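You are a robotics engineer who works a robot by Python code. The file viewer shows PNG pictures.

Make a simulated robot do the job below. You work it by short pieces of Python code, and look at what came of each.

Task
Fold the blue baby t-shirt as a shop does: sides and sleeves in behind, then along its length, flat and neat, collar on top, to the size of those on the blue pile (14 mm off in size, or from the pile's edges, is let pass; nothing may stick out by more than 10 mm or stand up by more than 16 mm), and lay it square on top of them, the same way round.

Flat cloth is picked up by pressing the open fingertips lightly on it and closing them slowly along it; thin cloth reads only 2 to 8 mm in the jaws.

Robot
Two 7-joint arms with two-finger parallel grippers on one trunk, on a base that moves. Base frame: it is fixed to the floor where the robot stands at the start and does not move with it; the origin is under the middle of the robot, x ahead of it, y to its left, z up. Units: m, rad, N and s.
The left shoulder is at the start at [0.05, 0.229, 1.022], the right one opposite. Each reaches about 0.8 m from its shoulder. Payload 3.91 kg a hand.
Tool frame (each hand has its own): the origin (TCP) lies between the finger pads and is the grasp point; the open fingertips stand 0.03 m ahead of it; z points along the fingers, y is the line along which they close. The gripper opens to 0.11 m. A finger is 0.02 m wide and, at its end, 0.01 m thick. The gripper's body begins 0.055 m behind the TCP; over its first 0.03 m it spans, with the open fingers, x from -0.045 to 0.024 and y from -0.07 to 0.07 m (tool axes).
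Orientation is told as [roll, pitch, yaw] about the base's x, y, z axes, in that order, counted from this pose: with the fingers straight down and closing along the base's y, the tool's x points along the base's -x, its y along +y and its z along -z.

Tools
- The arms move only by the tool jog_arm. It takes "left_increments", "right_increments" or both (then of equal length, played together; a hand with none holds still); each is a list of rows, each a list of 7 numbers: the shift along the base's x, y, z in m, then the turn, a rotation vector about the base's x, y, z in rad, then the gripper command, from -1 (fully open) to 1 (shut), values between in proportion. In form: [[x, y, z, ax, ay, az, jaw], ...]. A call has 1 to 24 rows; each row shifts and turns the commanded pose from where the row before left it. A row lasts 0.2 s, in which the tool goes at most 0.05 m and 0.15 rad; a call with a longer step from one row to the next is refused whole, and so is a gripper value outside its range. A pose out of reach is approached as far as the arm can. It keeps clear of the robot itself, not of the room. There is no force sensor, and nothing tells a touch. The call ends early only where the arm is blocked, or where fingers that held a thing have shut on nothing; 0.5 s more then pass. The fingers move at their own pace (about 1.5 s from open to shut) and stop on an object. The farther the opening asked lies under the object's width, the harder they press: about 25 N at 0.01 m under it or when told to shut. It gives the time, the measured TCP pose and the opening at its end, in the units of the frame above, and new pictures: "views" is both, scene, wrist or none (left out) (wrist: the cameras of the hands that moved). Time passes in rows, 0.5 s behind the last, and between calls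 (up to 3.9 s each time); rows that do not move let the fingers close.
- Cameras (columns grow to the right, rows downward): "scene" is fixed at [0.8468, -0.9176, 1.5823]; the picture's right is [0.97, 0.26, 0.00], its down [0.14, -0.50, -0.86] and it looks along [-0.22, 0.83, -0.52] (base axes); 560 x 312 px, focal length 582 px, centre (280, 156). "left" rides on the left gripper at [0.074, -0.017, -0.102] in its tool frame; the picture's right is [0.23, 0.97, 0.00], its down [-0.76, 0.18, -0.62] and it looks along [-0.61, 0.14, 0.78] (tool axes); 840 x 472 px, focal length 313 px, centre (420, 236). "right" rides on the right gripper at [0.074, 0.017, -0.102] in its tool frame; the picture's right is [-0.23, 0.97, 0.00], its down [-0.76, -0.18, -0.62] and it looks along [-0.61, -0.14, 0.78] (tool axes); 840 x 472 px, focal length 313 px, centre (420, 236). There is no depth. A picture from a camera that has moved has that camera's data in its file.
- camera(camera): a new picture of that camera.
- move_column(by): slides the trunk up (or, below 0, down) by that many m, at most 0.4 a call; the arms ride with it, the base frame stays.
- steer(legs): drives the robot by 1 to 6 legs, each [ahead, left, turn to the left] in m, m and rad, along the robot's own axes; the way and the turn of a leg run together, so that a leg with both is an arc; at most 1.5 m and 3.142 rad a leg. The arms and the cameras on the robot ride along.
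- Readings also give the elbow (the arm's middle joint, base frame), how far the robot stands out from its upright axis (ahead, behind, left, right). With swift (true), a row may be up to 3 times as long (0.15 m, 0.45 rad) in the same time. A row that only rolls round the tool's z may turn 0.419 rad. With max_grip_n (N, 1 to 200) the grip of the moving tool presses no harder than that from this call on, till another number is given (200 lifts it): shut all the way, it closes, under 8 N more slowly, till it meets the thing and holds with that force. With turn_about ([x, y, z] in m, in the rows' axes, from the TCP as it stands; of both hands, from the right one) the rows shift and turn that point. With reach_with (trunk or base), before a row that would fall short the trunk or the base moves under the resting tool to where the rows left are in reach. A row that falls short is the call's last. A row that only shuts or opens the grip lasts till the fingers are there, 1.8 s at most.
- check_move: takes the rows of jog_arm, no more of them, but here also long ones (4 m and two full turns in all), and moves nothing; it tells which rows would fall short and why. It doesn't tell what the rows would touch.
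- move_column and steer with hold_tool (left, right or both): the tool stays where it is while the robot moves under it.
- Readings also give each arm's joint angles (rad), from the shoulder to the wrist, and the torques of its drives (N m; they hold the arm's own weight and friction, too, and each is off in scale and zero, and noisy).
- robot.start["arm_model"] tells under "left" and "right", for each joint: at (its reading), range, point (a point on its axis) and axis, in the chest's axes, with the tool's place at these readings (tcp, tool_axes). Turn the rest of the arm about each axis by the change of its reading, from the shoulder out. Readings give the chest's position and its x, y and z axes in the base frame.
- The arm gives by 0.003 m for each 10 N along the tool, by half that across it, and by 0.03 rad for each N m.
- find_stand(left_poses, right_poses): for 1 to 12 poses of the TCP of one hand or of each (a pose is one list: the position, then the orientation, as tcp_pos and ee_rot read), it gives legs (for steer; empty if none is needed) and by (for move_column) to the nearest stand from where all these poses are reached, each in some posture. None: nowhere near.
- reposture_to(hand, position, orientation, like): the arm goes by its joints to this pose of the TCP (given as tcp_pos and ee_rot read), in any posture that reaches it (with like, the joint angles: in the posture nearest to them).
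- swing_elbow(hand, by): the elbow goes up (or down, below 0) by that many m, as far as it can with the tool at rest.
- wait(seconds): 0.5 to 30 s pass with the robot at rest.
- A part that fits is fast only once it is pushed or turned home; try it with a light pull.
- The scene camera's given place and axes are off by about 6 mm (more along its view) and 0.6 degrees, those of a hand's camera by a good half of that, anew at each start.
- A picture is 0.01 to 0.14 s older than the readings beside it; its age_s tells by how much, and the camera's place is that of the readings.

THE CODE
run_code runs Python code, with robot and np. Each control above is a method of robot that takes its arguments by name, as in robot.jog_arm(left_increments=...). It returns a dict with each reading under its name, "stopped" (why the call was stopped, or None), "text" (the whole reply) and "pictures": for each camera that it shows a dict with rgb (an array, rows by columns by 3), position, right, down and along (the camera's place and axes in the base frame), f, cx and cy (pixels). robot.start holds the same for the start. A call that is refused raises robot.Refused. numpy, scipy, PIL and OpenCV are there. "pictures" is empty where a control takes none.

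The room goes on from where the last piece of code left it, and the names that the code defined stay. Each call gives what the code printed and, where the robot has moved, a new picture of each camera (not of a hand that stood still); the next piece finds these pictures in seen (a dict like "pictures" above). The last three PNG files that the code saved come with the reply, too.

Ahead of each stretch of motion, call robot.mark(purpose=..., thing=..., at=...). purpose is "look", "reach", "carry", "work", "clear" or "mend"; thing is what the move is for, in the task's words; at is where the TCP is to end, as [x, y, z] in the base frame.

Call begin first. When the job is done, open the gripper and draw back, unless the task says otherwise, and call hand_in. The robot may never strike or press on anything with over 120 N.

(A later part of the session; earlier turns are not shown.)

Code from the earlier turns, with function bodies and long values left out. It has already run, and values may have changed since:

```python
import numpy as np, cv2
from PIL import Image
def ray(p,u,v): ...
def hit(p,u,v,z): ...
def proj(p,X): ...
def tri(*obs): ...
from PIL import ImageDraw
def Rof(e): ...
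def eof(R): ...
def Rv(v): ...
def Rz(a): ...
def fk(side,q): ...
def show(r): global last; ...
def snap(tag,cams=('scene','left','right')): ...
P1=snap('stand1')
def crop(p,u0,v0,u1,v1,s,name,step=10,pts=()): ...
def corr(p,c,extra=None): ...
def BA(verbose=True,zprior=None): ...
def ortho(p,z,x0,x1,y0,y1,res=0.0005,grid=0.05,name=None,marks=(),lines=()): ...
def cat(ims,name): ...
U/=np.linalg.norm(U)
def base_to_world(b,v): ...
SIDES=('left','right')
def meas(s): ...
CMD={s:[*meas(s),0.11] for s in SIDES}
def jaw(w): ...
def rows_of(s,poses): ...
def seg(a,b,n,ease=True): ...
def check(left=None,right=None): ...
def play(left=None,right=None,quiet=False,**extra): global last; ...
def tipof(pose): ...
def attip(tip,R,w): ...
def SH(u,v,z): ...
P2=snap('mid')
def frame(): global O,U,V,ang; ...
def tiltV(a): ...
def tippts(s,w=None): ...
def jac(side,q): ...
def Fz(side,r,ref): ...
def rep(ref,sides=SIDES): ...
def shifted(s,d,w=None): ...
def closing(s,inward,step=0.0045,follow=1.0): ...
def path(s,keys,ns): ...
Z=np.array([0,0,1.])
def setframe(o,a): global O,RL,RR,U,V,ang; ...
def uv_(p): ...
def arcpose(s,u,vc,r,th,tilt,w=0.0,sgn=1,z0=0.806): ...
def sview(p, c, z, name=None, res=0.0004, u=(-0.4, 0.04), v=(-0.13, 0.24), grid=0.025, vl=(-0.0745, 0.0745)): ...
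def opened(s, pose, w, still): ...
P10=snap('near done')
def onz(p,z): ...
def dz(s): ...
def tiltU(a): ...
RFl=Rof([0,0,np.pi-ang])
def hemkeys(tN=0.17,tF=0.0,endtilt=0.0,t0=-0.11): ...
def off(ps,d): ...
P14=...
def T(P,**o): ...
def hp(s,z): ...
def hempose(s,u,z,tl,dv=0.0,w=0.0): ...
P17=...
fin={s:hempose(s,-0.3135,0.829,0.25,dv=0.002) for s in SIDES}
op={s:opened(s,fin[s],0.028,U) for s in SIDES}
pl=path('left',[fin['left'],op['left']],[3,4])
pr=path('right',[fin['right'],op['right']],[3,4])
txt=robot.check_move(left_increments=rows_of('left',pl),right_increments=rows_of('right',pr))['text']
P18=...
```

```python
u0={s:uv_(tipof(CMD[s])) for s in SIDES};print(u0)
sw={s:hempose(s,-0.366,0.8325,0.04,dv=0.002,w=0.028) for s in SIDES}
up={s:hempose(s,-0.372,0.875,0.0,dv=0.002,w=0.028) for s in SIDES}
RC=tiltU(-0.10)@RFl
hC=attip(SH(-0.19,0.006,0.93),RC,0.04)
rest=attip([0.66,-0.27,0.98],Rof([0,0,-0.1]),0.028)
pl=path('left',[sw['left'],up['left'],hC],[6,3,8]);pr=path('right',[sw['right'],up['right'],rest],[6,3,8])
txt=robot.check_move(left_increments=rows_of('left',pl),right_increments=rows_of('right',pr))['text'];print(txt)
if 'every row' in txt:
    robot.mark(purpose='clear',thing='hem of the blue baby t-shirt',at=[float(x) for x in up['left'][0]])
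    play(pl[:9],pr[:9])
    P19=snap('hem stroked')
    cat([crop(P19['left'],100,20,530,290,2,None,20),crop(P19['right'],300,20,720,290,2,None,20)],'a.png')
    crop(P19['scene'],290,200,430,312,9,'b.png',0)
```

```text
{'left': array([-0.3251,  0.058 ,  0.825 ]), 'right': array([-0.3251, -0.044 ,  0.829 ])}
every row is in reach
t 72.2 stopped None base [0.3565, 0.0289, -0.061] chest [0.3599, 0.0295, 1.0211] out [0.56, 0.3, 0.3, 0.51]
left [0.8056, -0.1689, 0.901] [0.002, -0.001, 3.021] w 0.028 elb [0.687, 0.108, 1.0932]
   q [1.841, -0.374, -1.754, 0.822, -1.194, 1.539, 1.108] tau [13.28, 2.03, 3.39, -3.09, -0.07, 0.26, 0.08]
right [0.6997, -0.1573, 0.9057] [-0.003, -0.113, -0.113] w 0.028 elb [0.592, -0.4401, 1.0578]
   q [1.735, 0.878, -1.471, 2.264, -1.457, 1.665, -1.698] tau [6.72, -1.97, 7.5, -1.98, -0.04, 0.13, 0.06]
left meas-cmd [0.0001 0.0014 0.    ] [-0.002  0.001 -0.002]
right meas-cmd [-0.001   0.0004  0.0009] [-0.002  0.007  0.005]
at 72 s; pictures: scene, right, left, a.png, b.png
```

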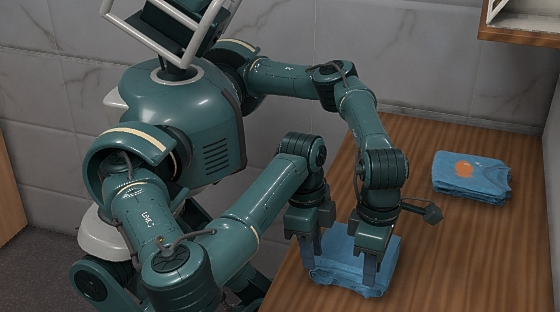

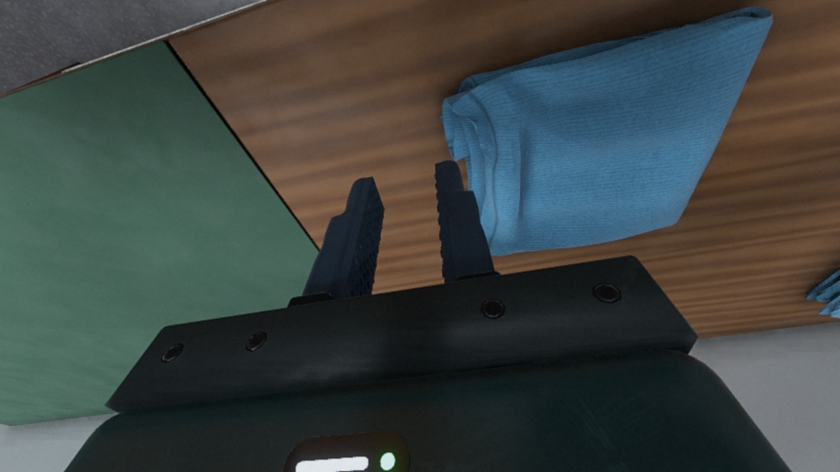

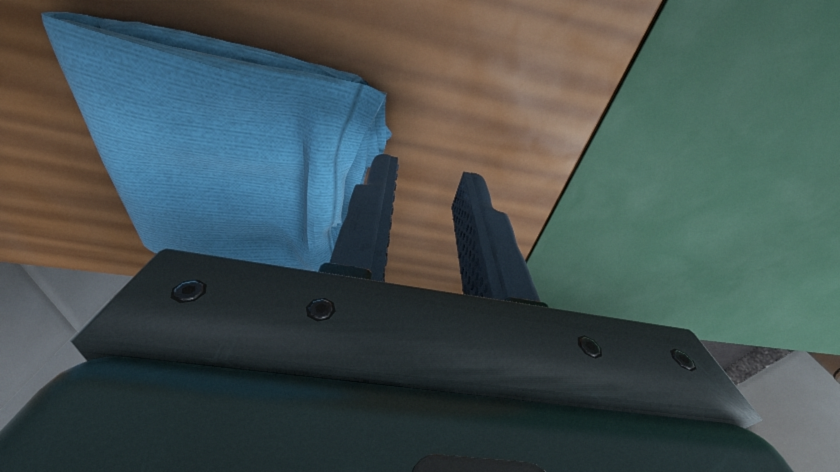

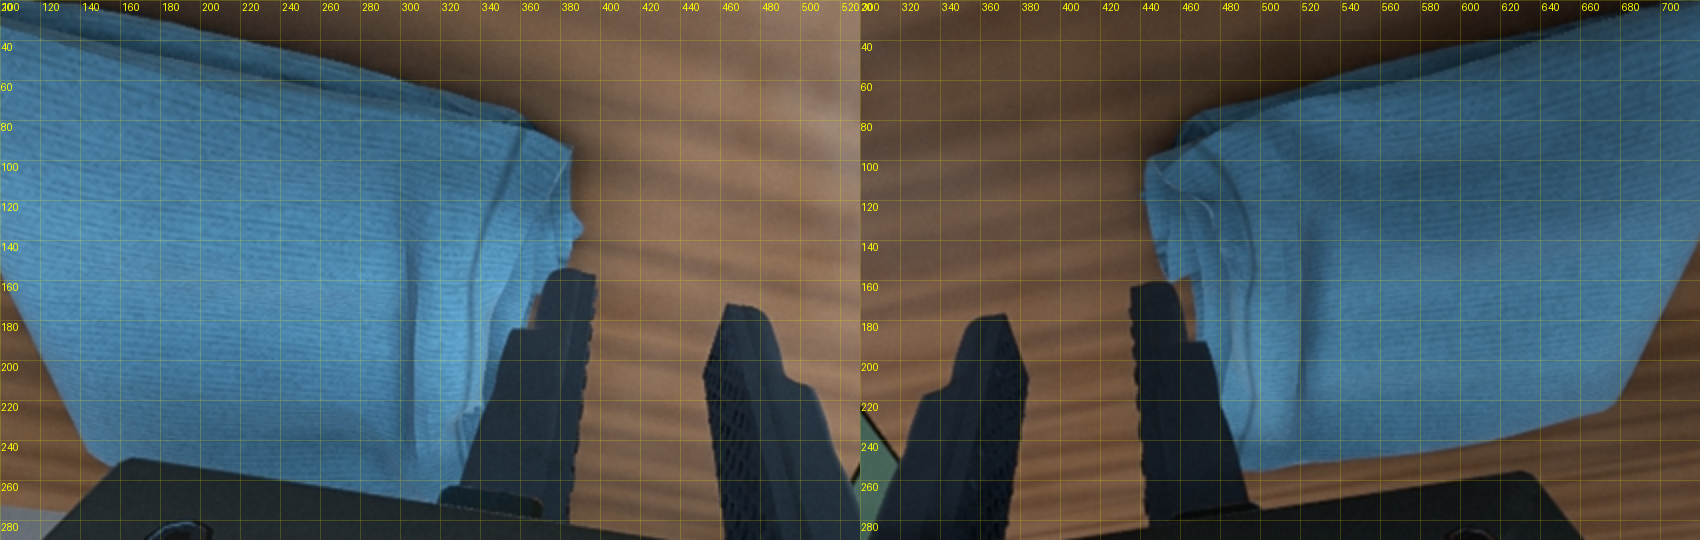

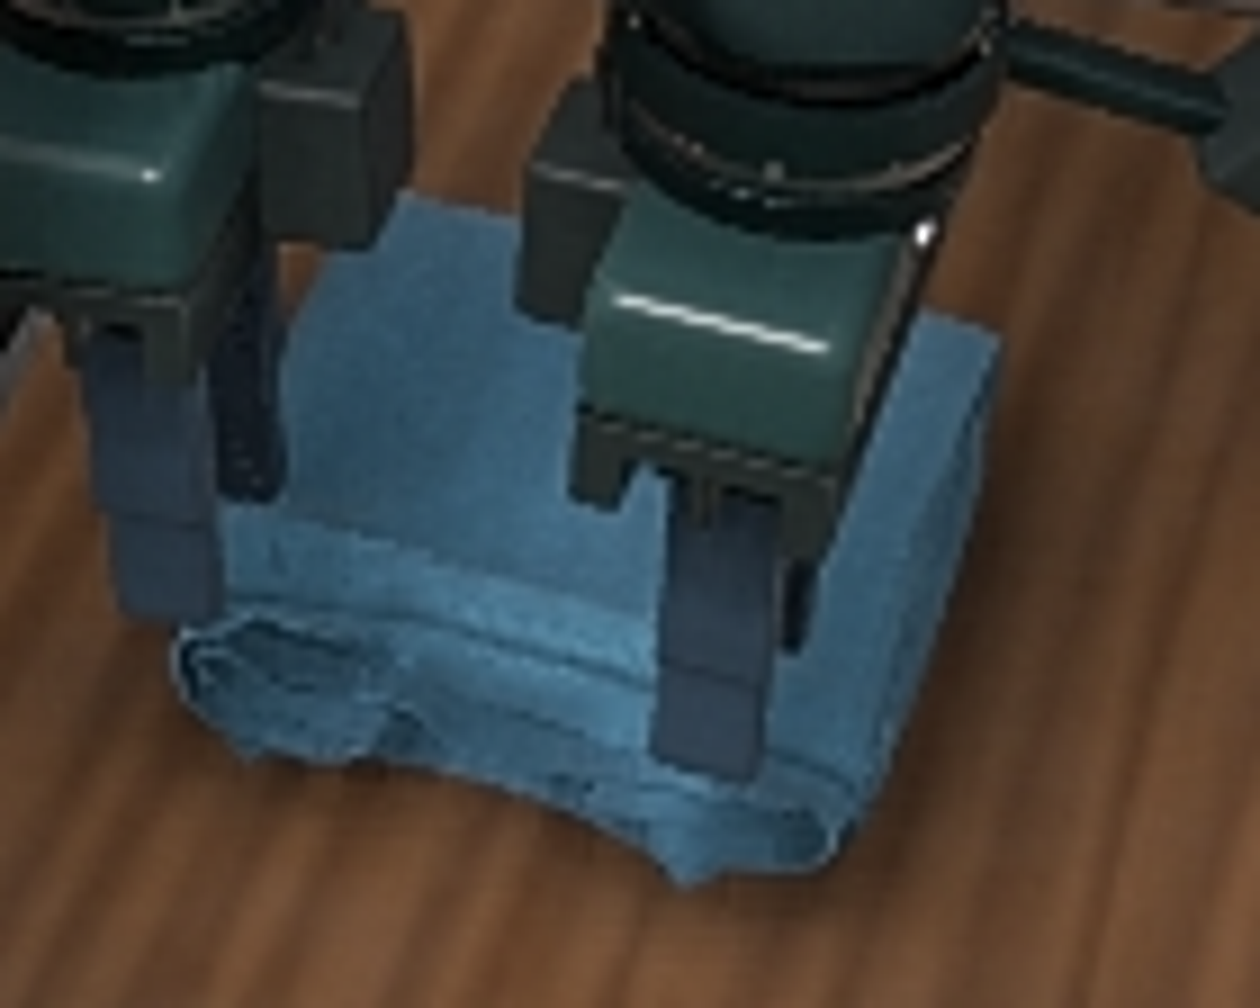

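```python
robot.mark(purpose='reach',thing='folded blue baby t-shirt (middle of the fold)',at=[float(x) for x in SH(-0.187,0.006,0.83)])
play(pl[9:],pr[9:])
P20=snap('above fold')
cat([sview(P20['left'],'left',0.818,u=(-0.40,-0.12),v=(-0.12,0.12),res=0.00035),sview(P20['scene'],'scene',0.818,u=(-0.40,-0.12),v=(-0.12,0.12),res=0.00035)],'a.png')
cat([sview(P19['left'],'left',0.818,u=(-0.40,-0.12),v=(-0.12,0.12),res=0.00035),sview(P19['right'],'right',0.818,u=(-0.40,-0.12),v=(-0.12,0.12),res=0.00035)],'b.png')
crop(P20['scene'],290,200,430,312,9,'c.png',10)
```

```text
t 74.2 stopped None base [0.3565, 0.0289, -0.061] chest [0.3598, 0.0295, 1.0227] out [0.52, 0.3, 0.38, 0.58]
left [0.7753, 0.0213, 0.9599] [0.103, 0.003, 3.023] w 0.0399 elb [0.701, 0.331, 1.139]
   q [1.981, 0.368, -1.665, 1.702, -1.157, 1.48, 1.258] tau [12.62, 0.67, 5.07, -3.32, -0.1, 0.22, 0.07]
right [0.6588, -0.2699, 1.01] [-0.002, 0.002, -0.1] w 0.028 elb [0.4999, -0.49, 1.073]
   q [1.918, 1.196, -1.299, 2.154, -1.105, 1.983, -2.03] tau [5.48, -4.62, 6.94, -3.75, 0.02, 0.11, 0.02]
left meas-cmd [-0.0005  0.0017  0.    ] [-0.003 -0.003  0.   ]
right meas-cmd [-0.0012  0.0001  0.    ] [-0.002  0.002  0.   ]
at 74 s; pictures: scene, right, left, a.png, b.png, c.png
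```

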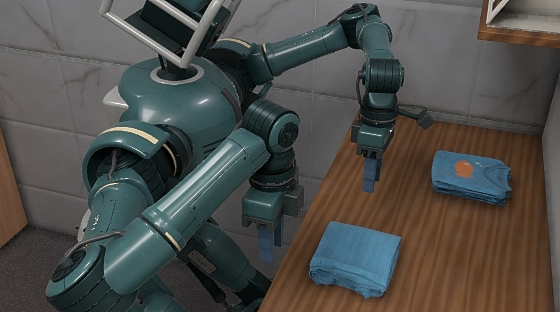

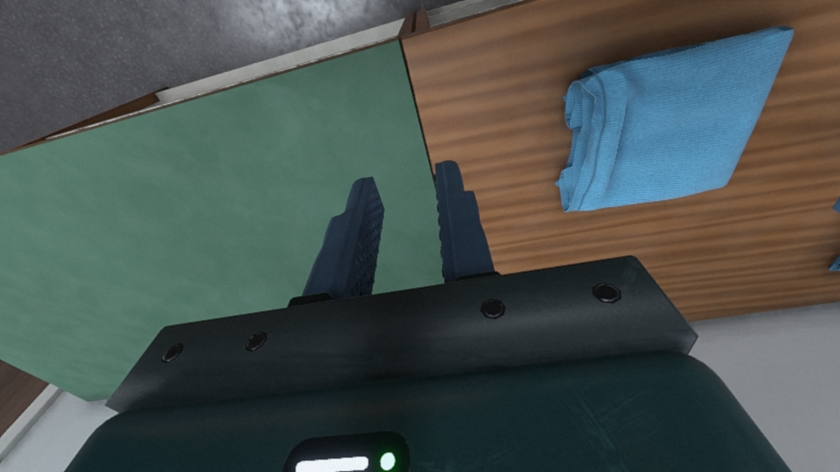

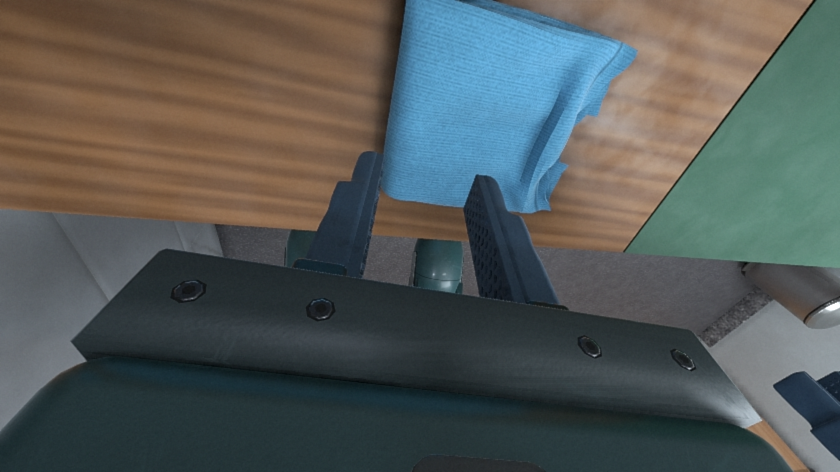

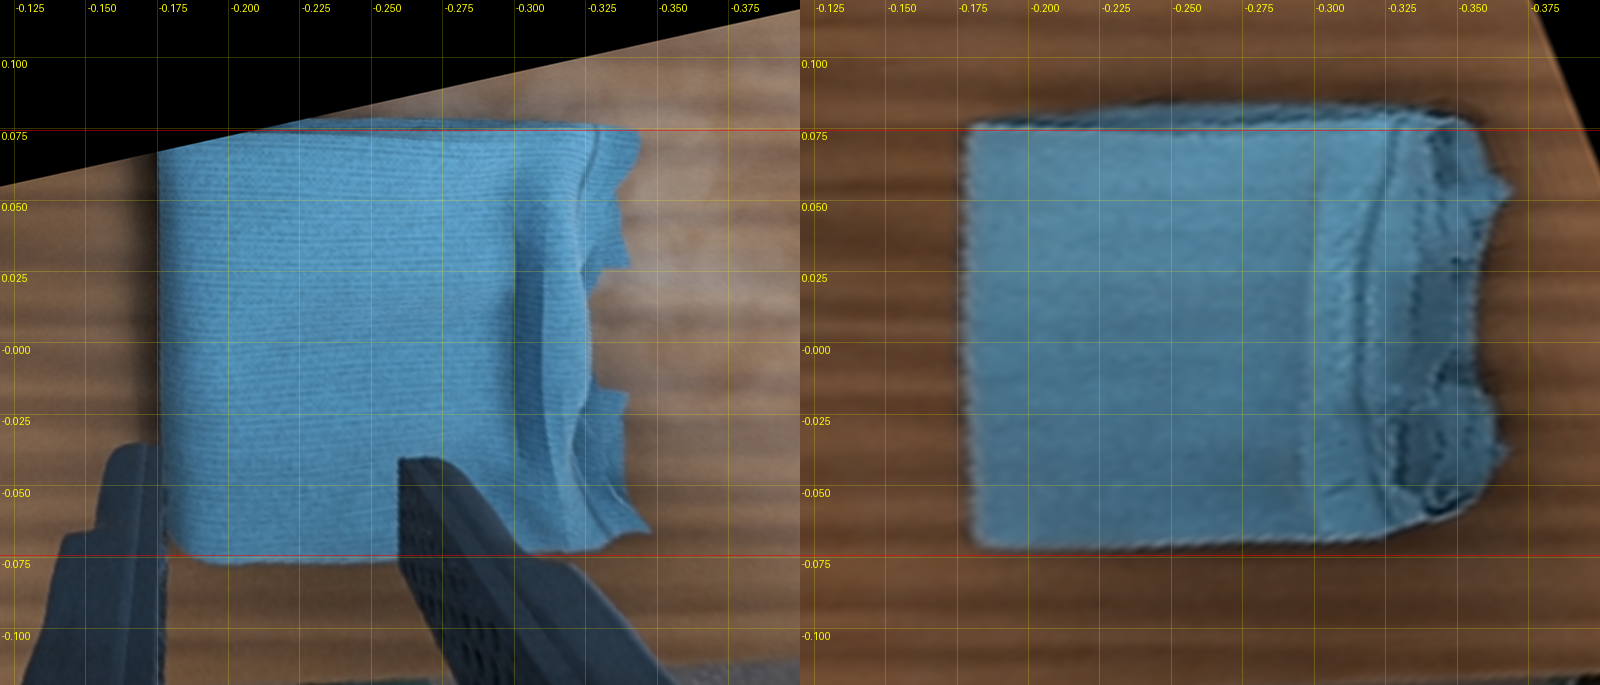

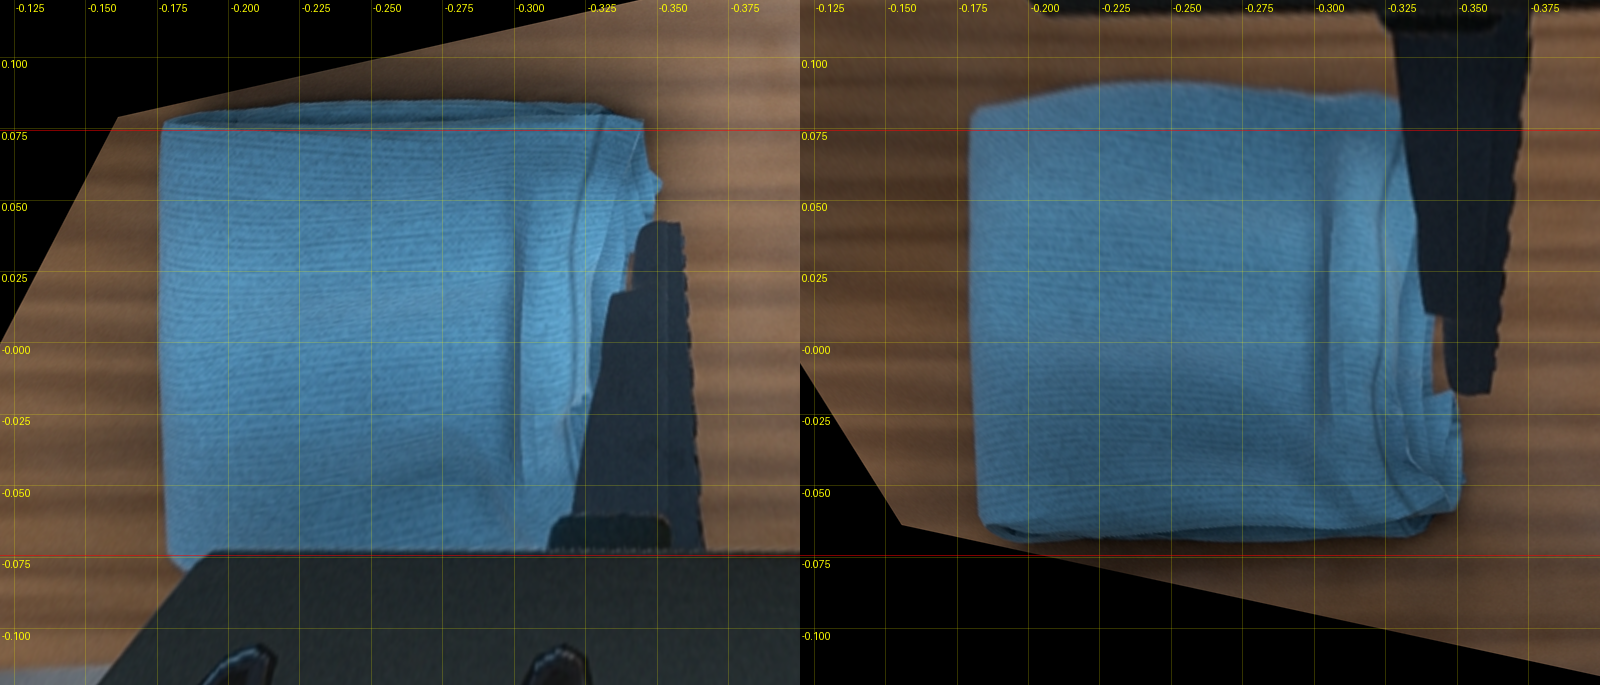

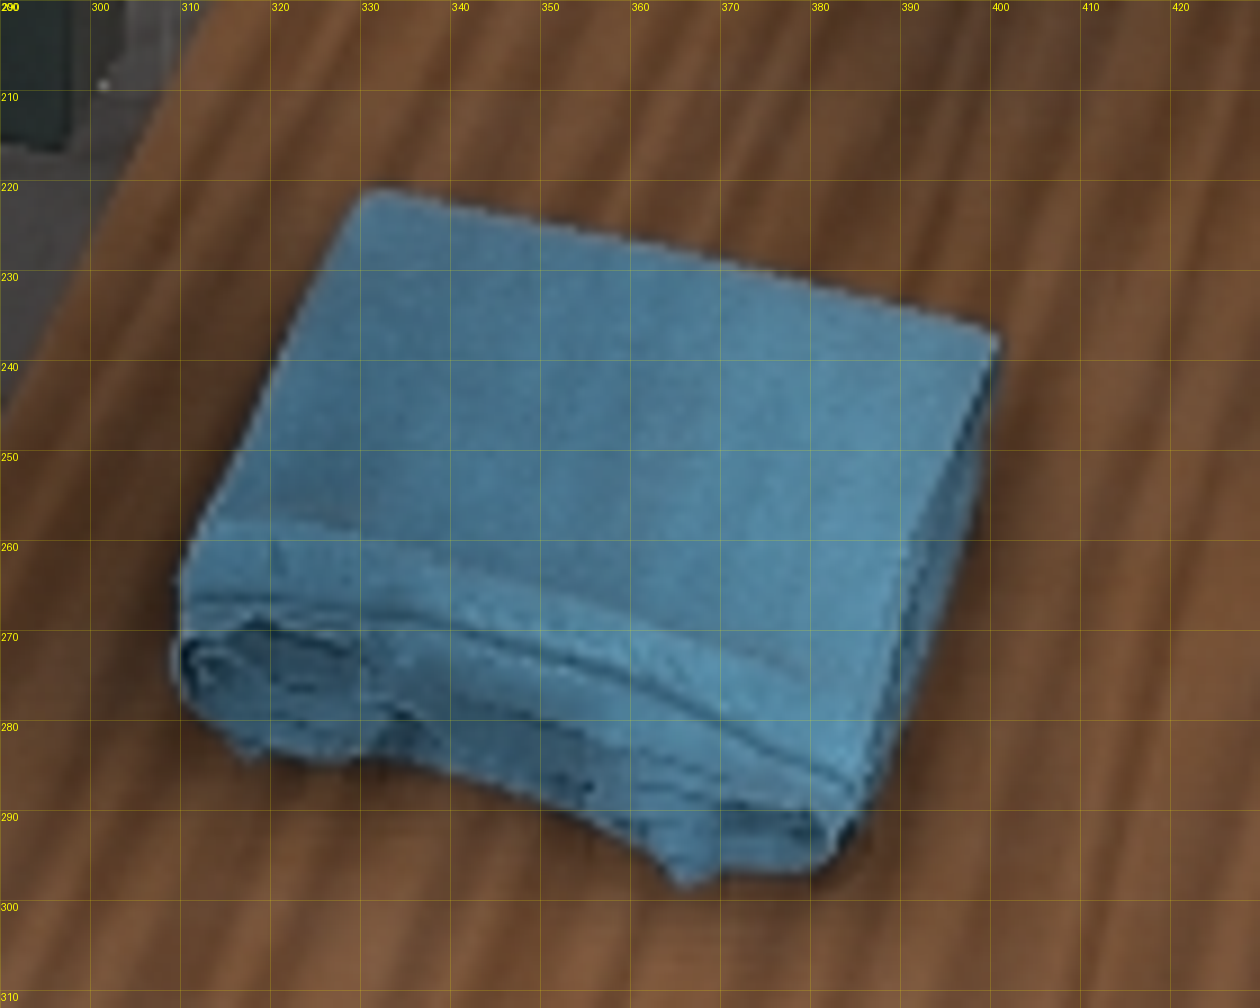

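```python
RC=tiltU(-0.19)@RFl
pl=path('left',[attip(SH(-0.187,0.002,0.84),RC,0.04),attip(SH(-0.187,0.002,0.8035),RC,0.04)],[4,5])
ref=last;play(pl);rep(ref,['left'])
P21=snap('on fold',('scene','left'))
crop(P21['left'],300,0,620,300,4,'a.png',0)
```

```text
t 76.3 stopped None base [0.3565, 0.0289, -0.061] chest [0.3597, 0.0297, 1.0227] out [0.52, 0.3, 0.4, 0.58]
left [0.772, 0.0264, 0.8328] [0.19, 0.004, 3.023] w 0.0399 elb [0.7151, 0.3521, 1.0701]
   q [1.752, 0.44, -1.791, 1.838, -1.4, 1.206, 1.299] tau [12.81, 0.48, 5.13, -1.48, 0.0, 0.0, 0.09]
right [0.6587, -0.2697, 1.0102] [-0.004, 0.002, -0.1] w 0.028 elb [0.4999, -0.49, 1.073]
   q [1.918, 1.196, -1.299, 2.154, -1.105, 1.983, -2.028] tau [5.33, -3.85, 7.01, -3.15, 0.05, 0.03, 0.01]
left meas-cmd [-0.0005  0.0007 -0.0002] [-0.    -0.004  0.   ]
left tip z cmd 0.8035 meas 0.8033 d [-0.0005  0.0007 -0.0002] Fz -0.0 [12.81, 0.48, 5.13, -1.48, 0.0, 0.0, 0.09] w 0.0399
at 77 s; pictures: scene, left, a.png
```

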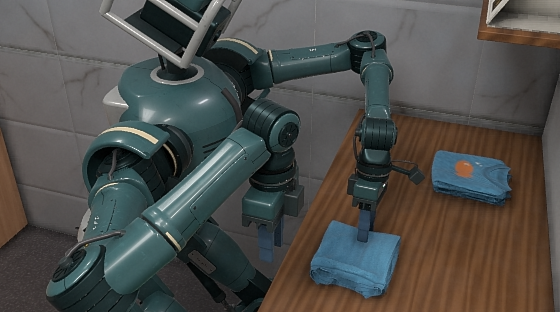

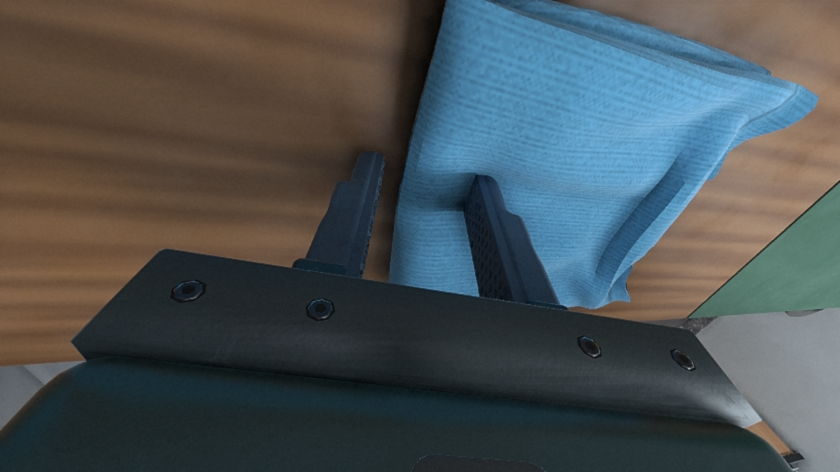

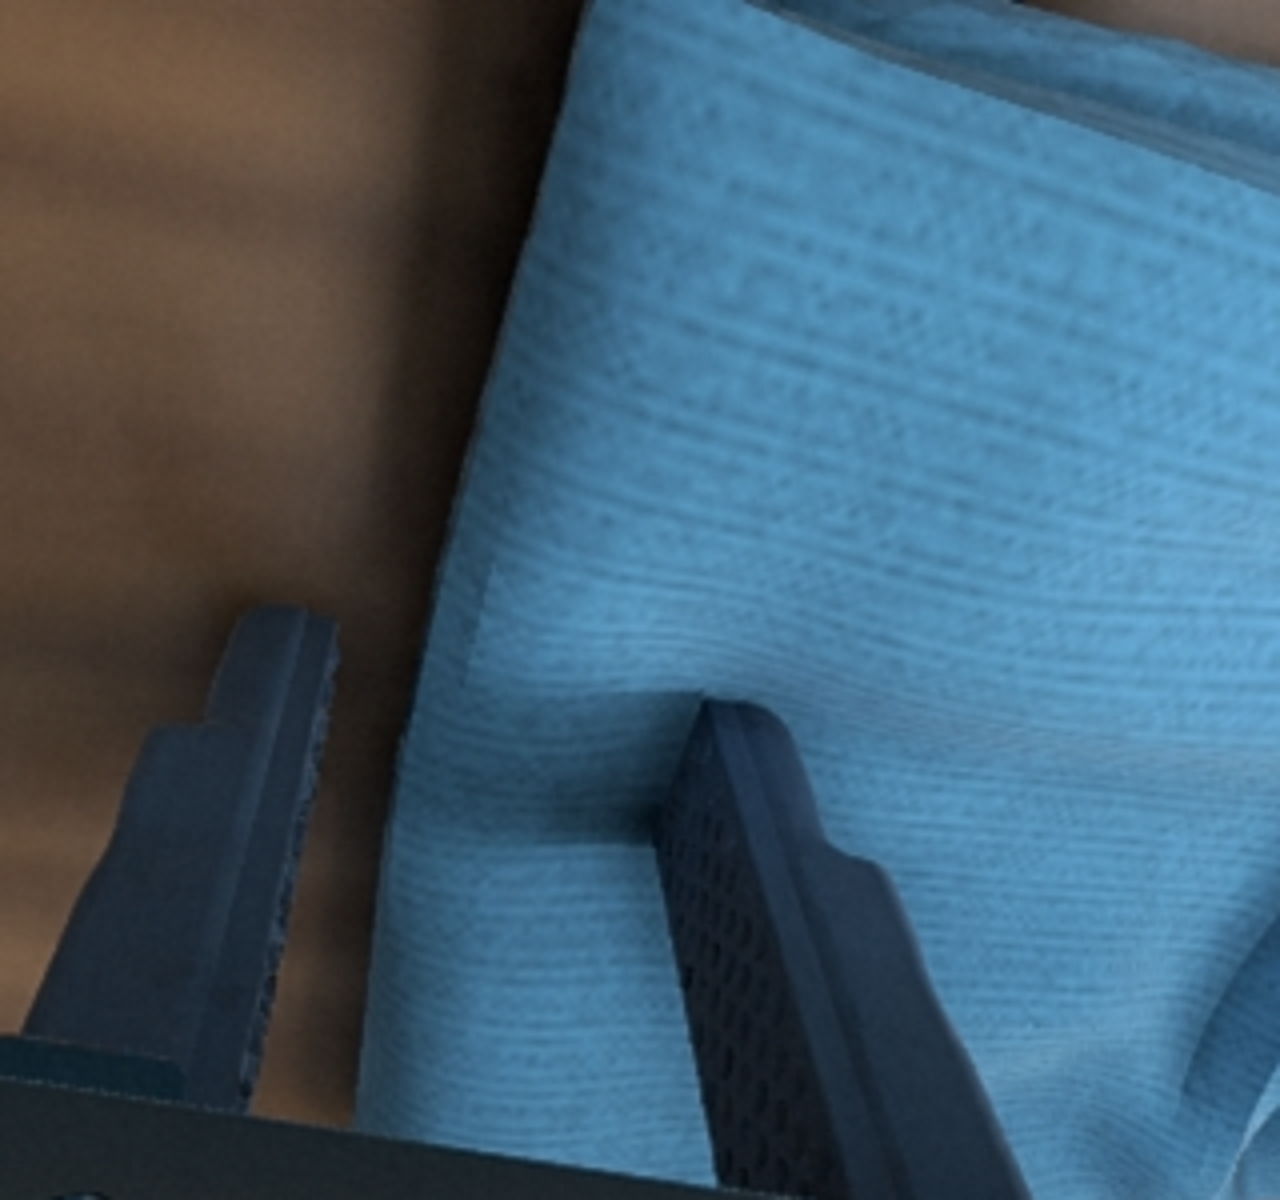

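```python
ref=last
play([shifted('left',-Z*0.002),shifted('left',-Z*0.004)],quiet=True);rep(ref,['left'])
if dz('left')>0.0015:
    play(closing('left',-U));rep(ref,['left'])
    P22=snap('pinch4',('scene','left'))
    crop(P22['left'],300,0,620,300,4,'a.png',0)
    print(uv_(tipof(meas('left'))))
    cat([sview(P22['left'],'left',0.818,u=(-0.40,-0.12),v=(-0.12,0.12),res=0.00035),sview(P22['scene'],'scene',0.804,u=(-0.40,-0.12),v=(-0.12,0.12),res=0.00035)],'b.png')
```

```text
left tip z cmd 0.7995 meas 0.8019 d [-0.0003  0.0008  0.0023] Fz 3.5 [10.91, -0.64, 4.23, -1.78, -0.19, 0.04, 0.13] w 0.0399
t 85.7 stopped None base [0.3565, 0.0289, -0.061] chest [0.3591, 0.0298, 1.0232] out [0.52, 0.3, 0.39, 0.58]
left [0.77, 0.0097, 0.8312] [0.197, 0.002, 3.019] w 0.007 elb [0.719, 0.337, 1.071]
   q [1.747, 0.389, -1.792, 1.81, -1.398, 1.192, 1.314] tau [10.94, -0.75, 3.7, -1.26, 0.02, -0.07, 0.12]
right [0.6584, -0.2696, 1.0104] [-0.004, 0.002, -0.1] w 0.028 elb [0.4999, -0.49, 1.073]
   q [1.918, 1.196, -1.299, 2.154, -1.107, 1.983, -2.028] tau [5.13, -3.69, 6.97, -3.06, 0.07, 0.13, 0.04]
left meas-cmd [-0.0004  0.0014  0.0022] [-0.007 -0.001 -0.004]
left tip z cmd 0.7995 meas 0.8018 d [-0.0004  0.0014  0.0022] Fz 4.4 [10.94, -0.75, 3.7, -1.26, 0.02, -0.07, 0.12] w 0.007
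[-0.2034  0.0014  0.8018]
at 87 s; pictures: scene, left, a.png, b.png
```

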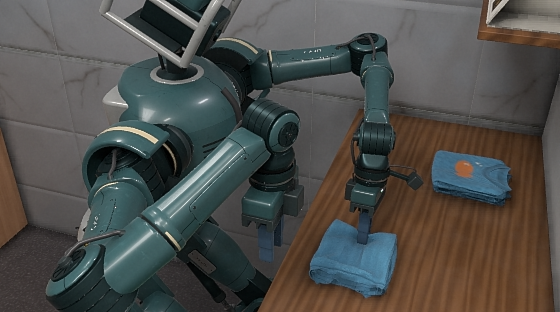

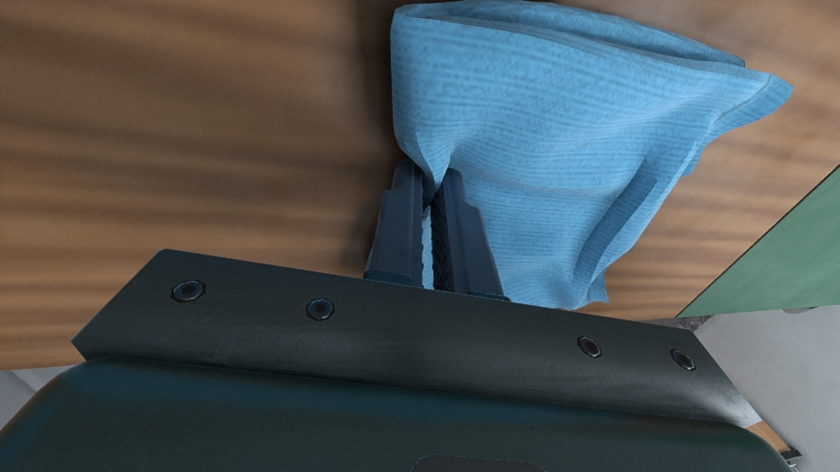

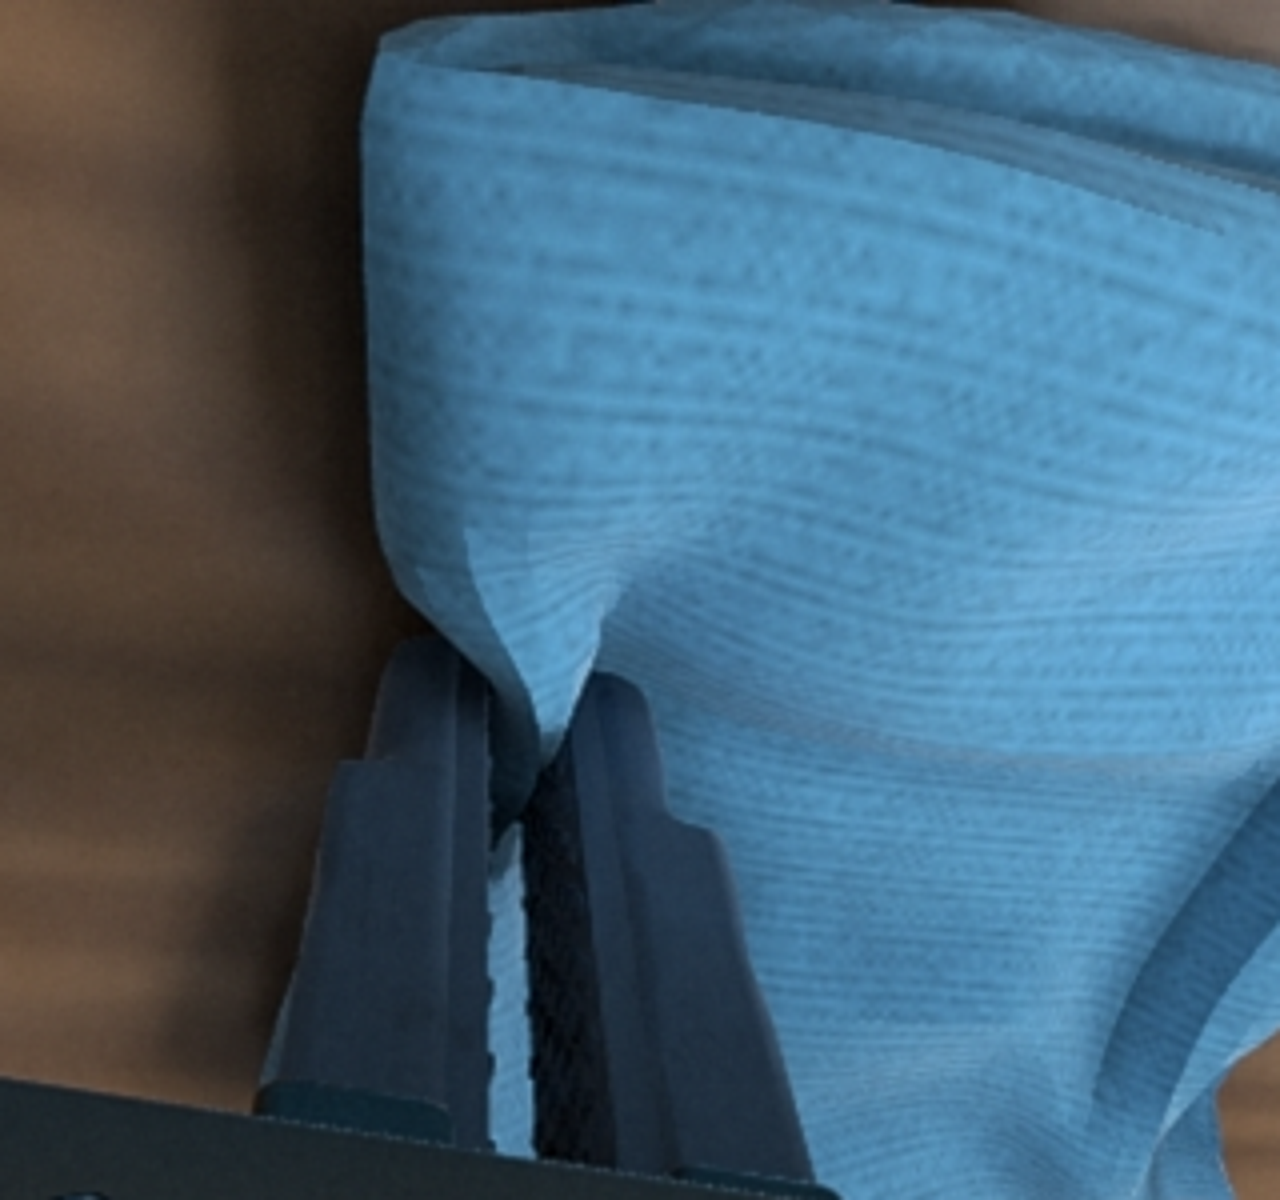

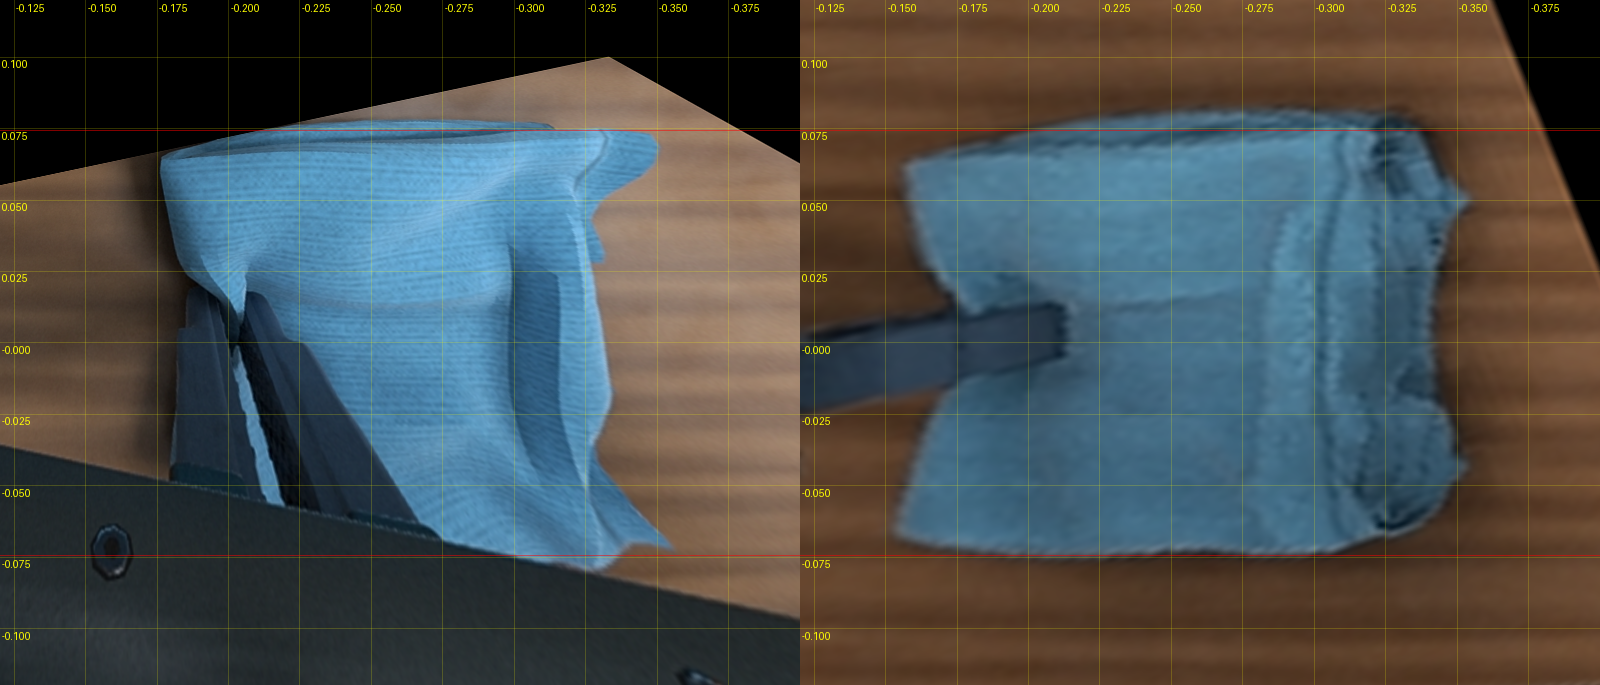

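```python
n=12;pl=[]
for i in range(1,n+1):
    t=i/n;t=0.5*t+0.5*(3*t*t-2*t**3)
    z=0.801+0.195*t;u=-0.204-0.062*np.sin(min(t*1.15,1)*np.pi/2)**2
    pl.append(attip(SH(u,0.002,z),tiltU(-0.19*(1-t))@RFl,0.0))
txt=robot.check_move(left_increments=rows_of('left',pl))['text'];print(txt)
if 'every row' in txt:
    robot.mark(purpose='carry',thing='folded blue baby t-shirt (onto the blue pile)',at=[0.895,0.283,0.865])
    play(pl)
    P23=snap('hang')
    crop(P23['scene'],280,120,460,312,6,'a.png',0)
```

```text
every row is in reach
t 92.2 stopped None base [0.3565, 0.0289, -0.061] chest [0.3595, 0.0297, 1.0232] out [0.51, 0.3, 0.3, 0.58]
left [0.7616, -0.0569, 1.0263] [0.005, 0.002, 3.023] w 0.0056 elb [0.695, 0.2341, 1.172]
   q [2.072, 0.049, -1.576, 1.367, -1.082, 1.681, 1.286] tau [12.61, 1.87, 4.66, -3.79, -0.13, 0.33, 0.09]
right [0.6587, -0.2697, 1.0102] [-0.004, 0.002, -0.1] w 0.028 elb [0.4999, -0.49, 1.073]
   q [1.918, 1.196, -1.299, 2.154, -1.107, 1.983, -2.028] tau [5.18, -3.24, 6.8, -3.39, 0.03, 0.09, 0.05]
left meas-cmd [-0.0009  0.0015  0.0003] [-0.005 -0.001  0.   ]
at 94 s; pictures: scene, left, a.png
```

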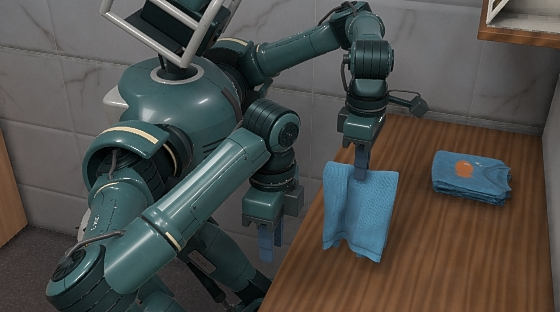

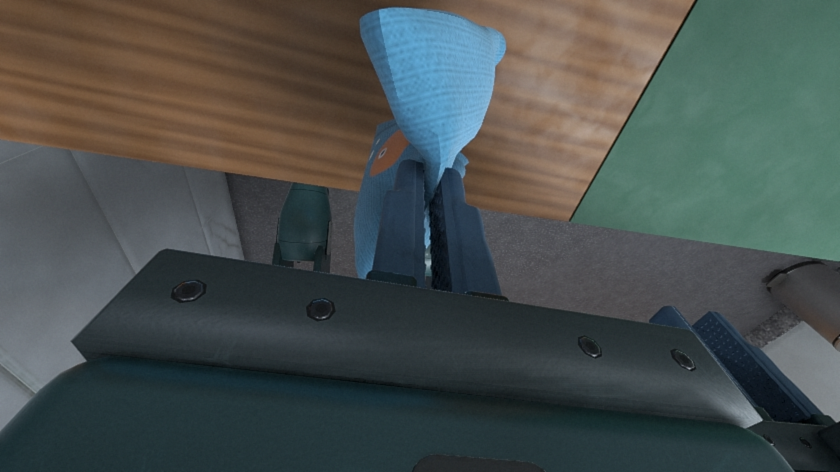

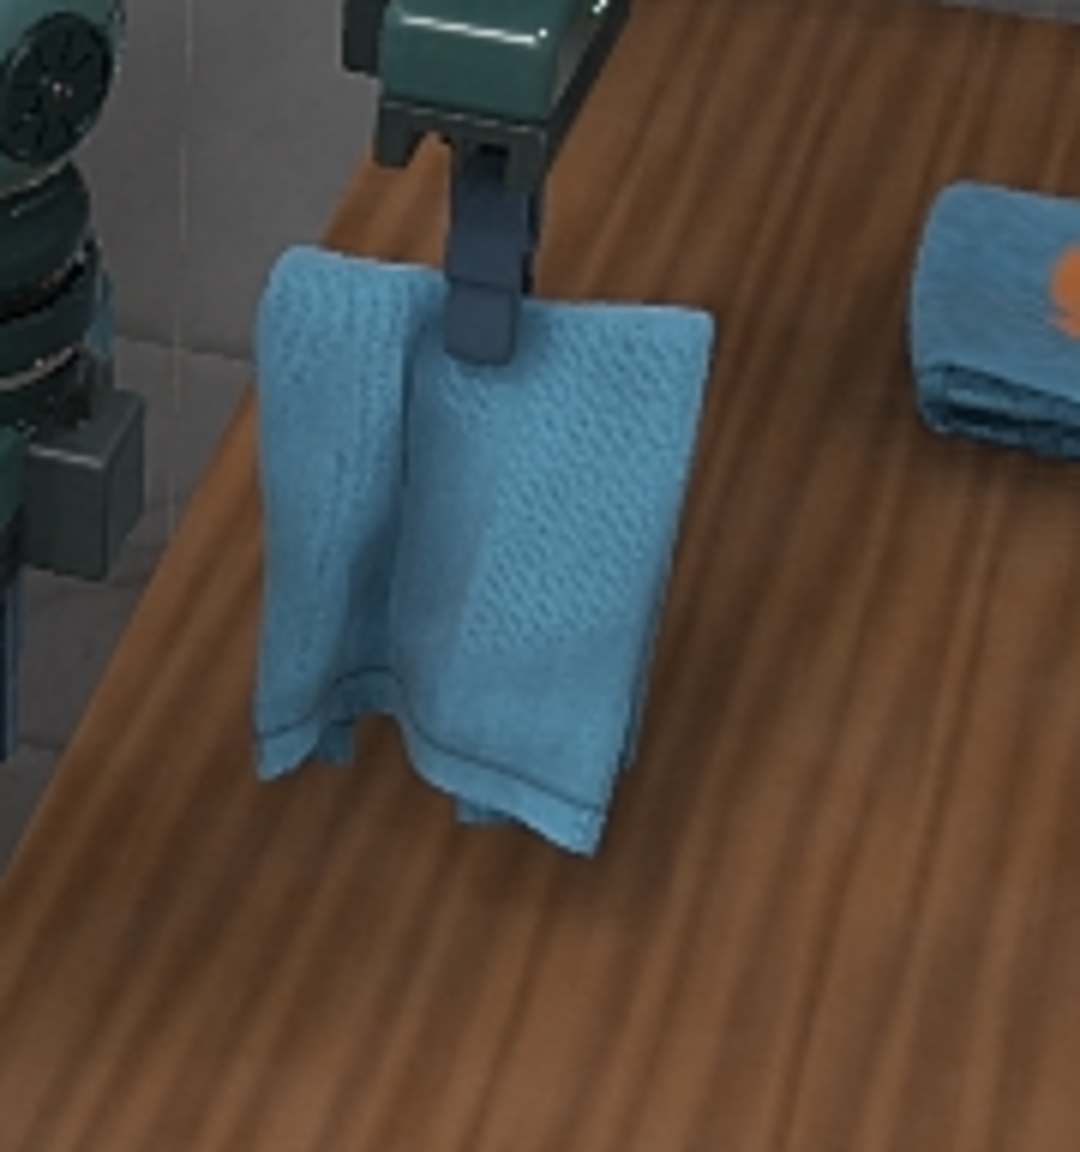

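```python
PA=np.radians(-3.3);PX=np.array([np.cos(PA),np.sin(PA),0]);PY=np.array([-np.sin(PA),np.cos(PA),0]);PO=np.array([0.893,0.2855,0])
def PP(a,b,z): p=PO+PX*a+PY*b;return np.array([p[0],p[1],z])
def ab_(p): d=np.asarray(p)-PO;return np.array([d@PX,d@PY,p[2]])
def pview(p,c,z,name=None,res=0.0004,a=(-0.04,0.23),b=(-0.12,0.12),grid=0.02):
    p=corr(p,c);H=int((a[1]-a[0])/res);W=int((b[1]-b[0])/res)
    as_=a[1]-(np.arange(H)+.5)*res;bs=b[1]-(np.arange(W)+.5)*res
    XX=PO[None,None]+as_[:,None,None]*PX+bs[None,:,None]*PY;XX[...,2]=z
    uv=proj(p,XX).astype(np.float32);uv[((XX-p['position'])@p['along'])<0.01]=-10
    im=Image.fromarray(cv2.remap(p['rgb'],uv[...,0]-.5,uv[...,1]-.5,cv2.INTER_CUBIC));d=ImageDraw.Draw(im,'RGBA')
    for x in np.arange(np.ceil(a[0]/grid)*grid,a[1],grid):
        r=(a[1]-x)/res;d.line([(0,r),(W,r)],fill=(255,255,0,45));d.text((2,r+1),'%.2f'%x,fill=(255,255,0,255))
    for y in np.arange(np.ceil(b[0]/grid)*grid,b[1],grid):
        cc=(b[1]-y)/res;d.line([(cc,0),(cc,H)],fill=(255,255,0,45));d.text((cc+2,2),'%.2f'%y,fill=(255,255,0,255))
    d.rectangle([(b[1]-0.0745)/res,(a[1]-0.179)/res,(b[1]+0.0745)/res,a[1]/res],outline=(255,0,0,170))
    if name: im.save(name)
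    return im
cat([pview(P2['left'],'left',0.83),pview(P1['left'],'left',0.83),pview(P23['scene'],'scene',0.83)],'a.png')
cat([pview(P2['left'],'left',0.815),pview(P10['left'],'left',0.815),pview(P14['left'],'left',0.825)],'b.png')
RP=Rof([0,0,np.pi/2+PA])
def tiltP(a): return Rv(-PY*a)
print((tiltP(1.0)@RP)[:,2],RP[:,0])
def pp_(a,z,tl,b=0.0,w=0.0): return attip(PP(a,b,z),tiltP(tl)@RP,w)
keys=[pp_(0.05,1.02,0.7,-0.1),pp_(0.165,1.01,1.1),pp_(0.165,0.98,1.1),pp_(0.10,0.93,1.1),pp_(0.025,0.85,1.0),pp_(-0.04,0.88,0.9,w=0.025)]
check(keys)
```

```text
[ 0.8401 -0.0484 -0.5403] [-0.0576 -0.9983  0.    ]
every row is in reach
at 94 s; pictures: scene, a.png, b.png
```

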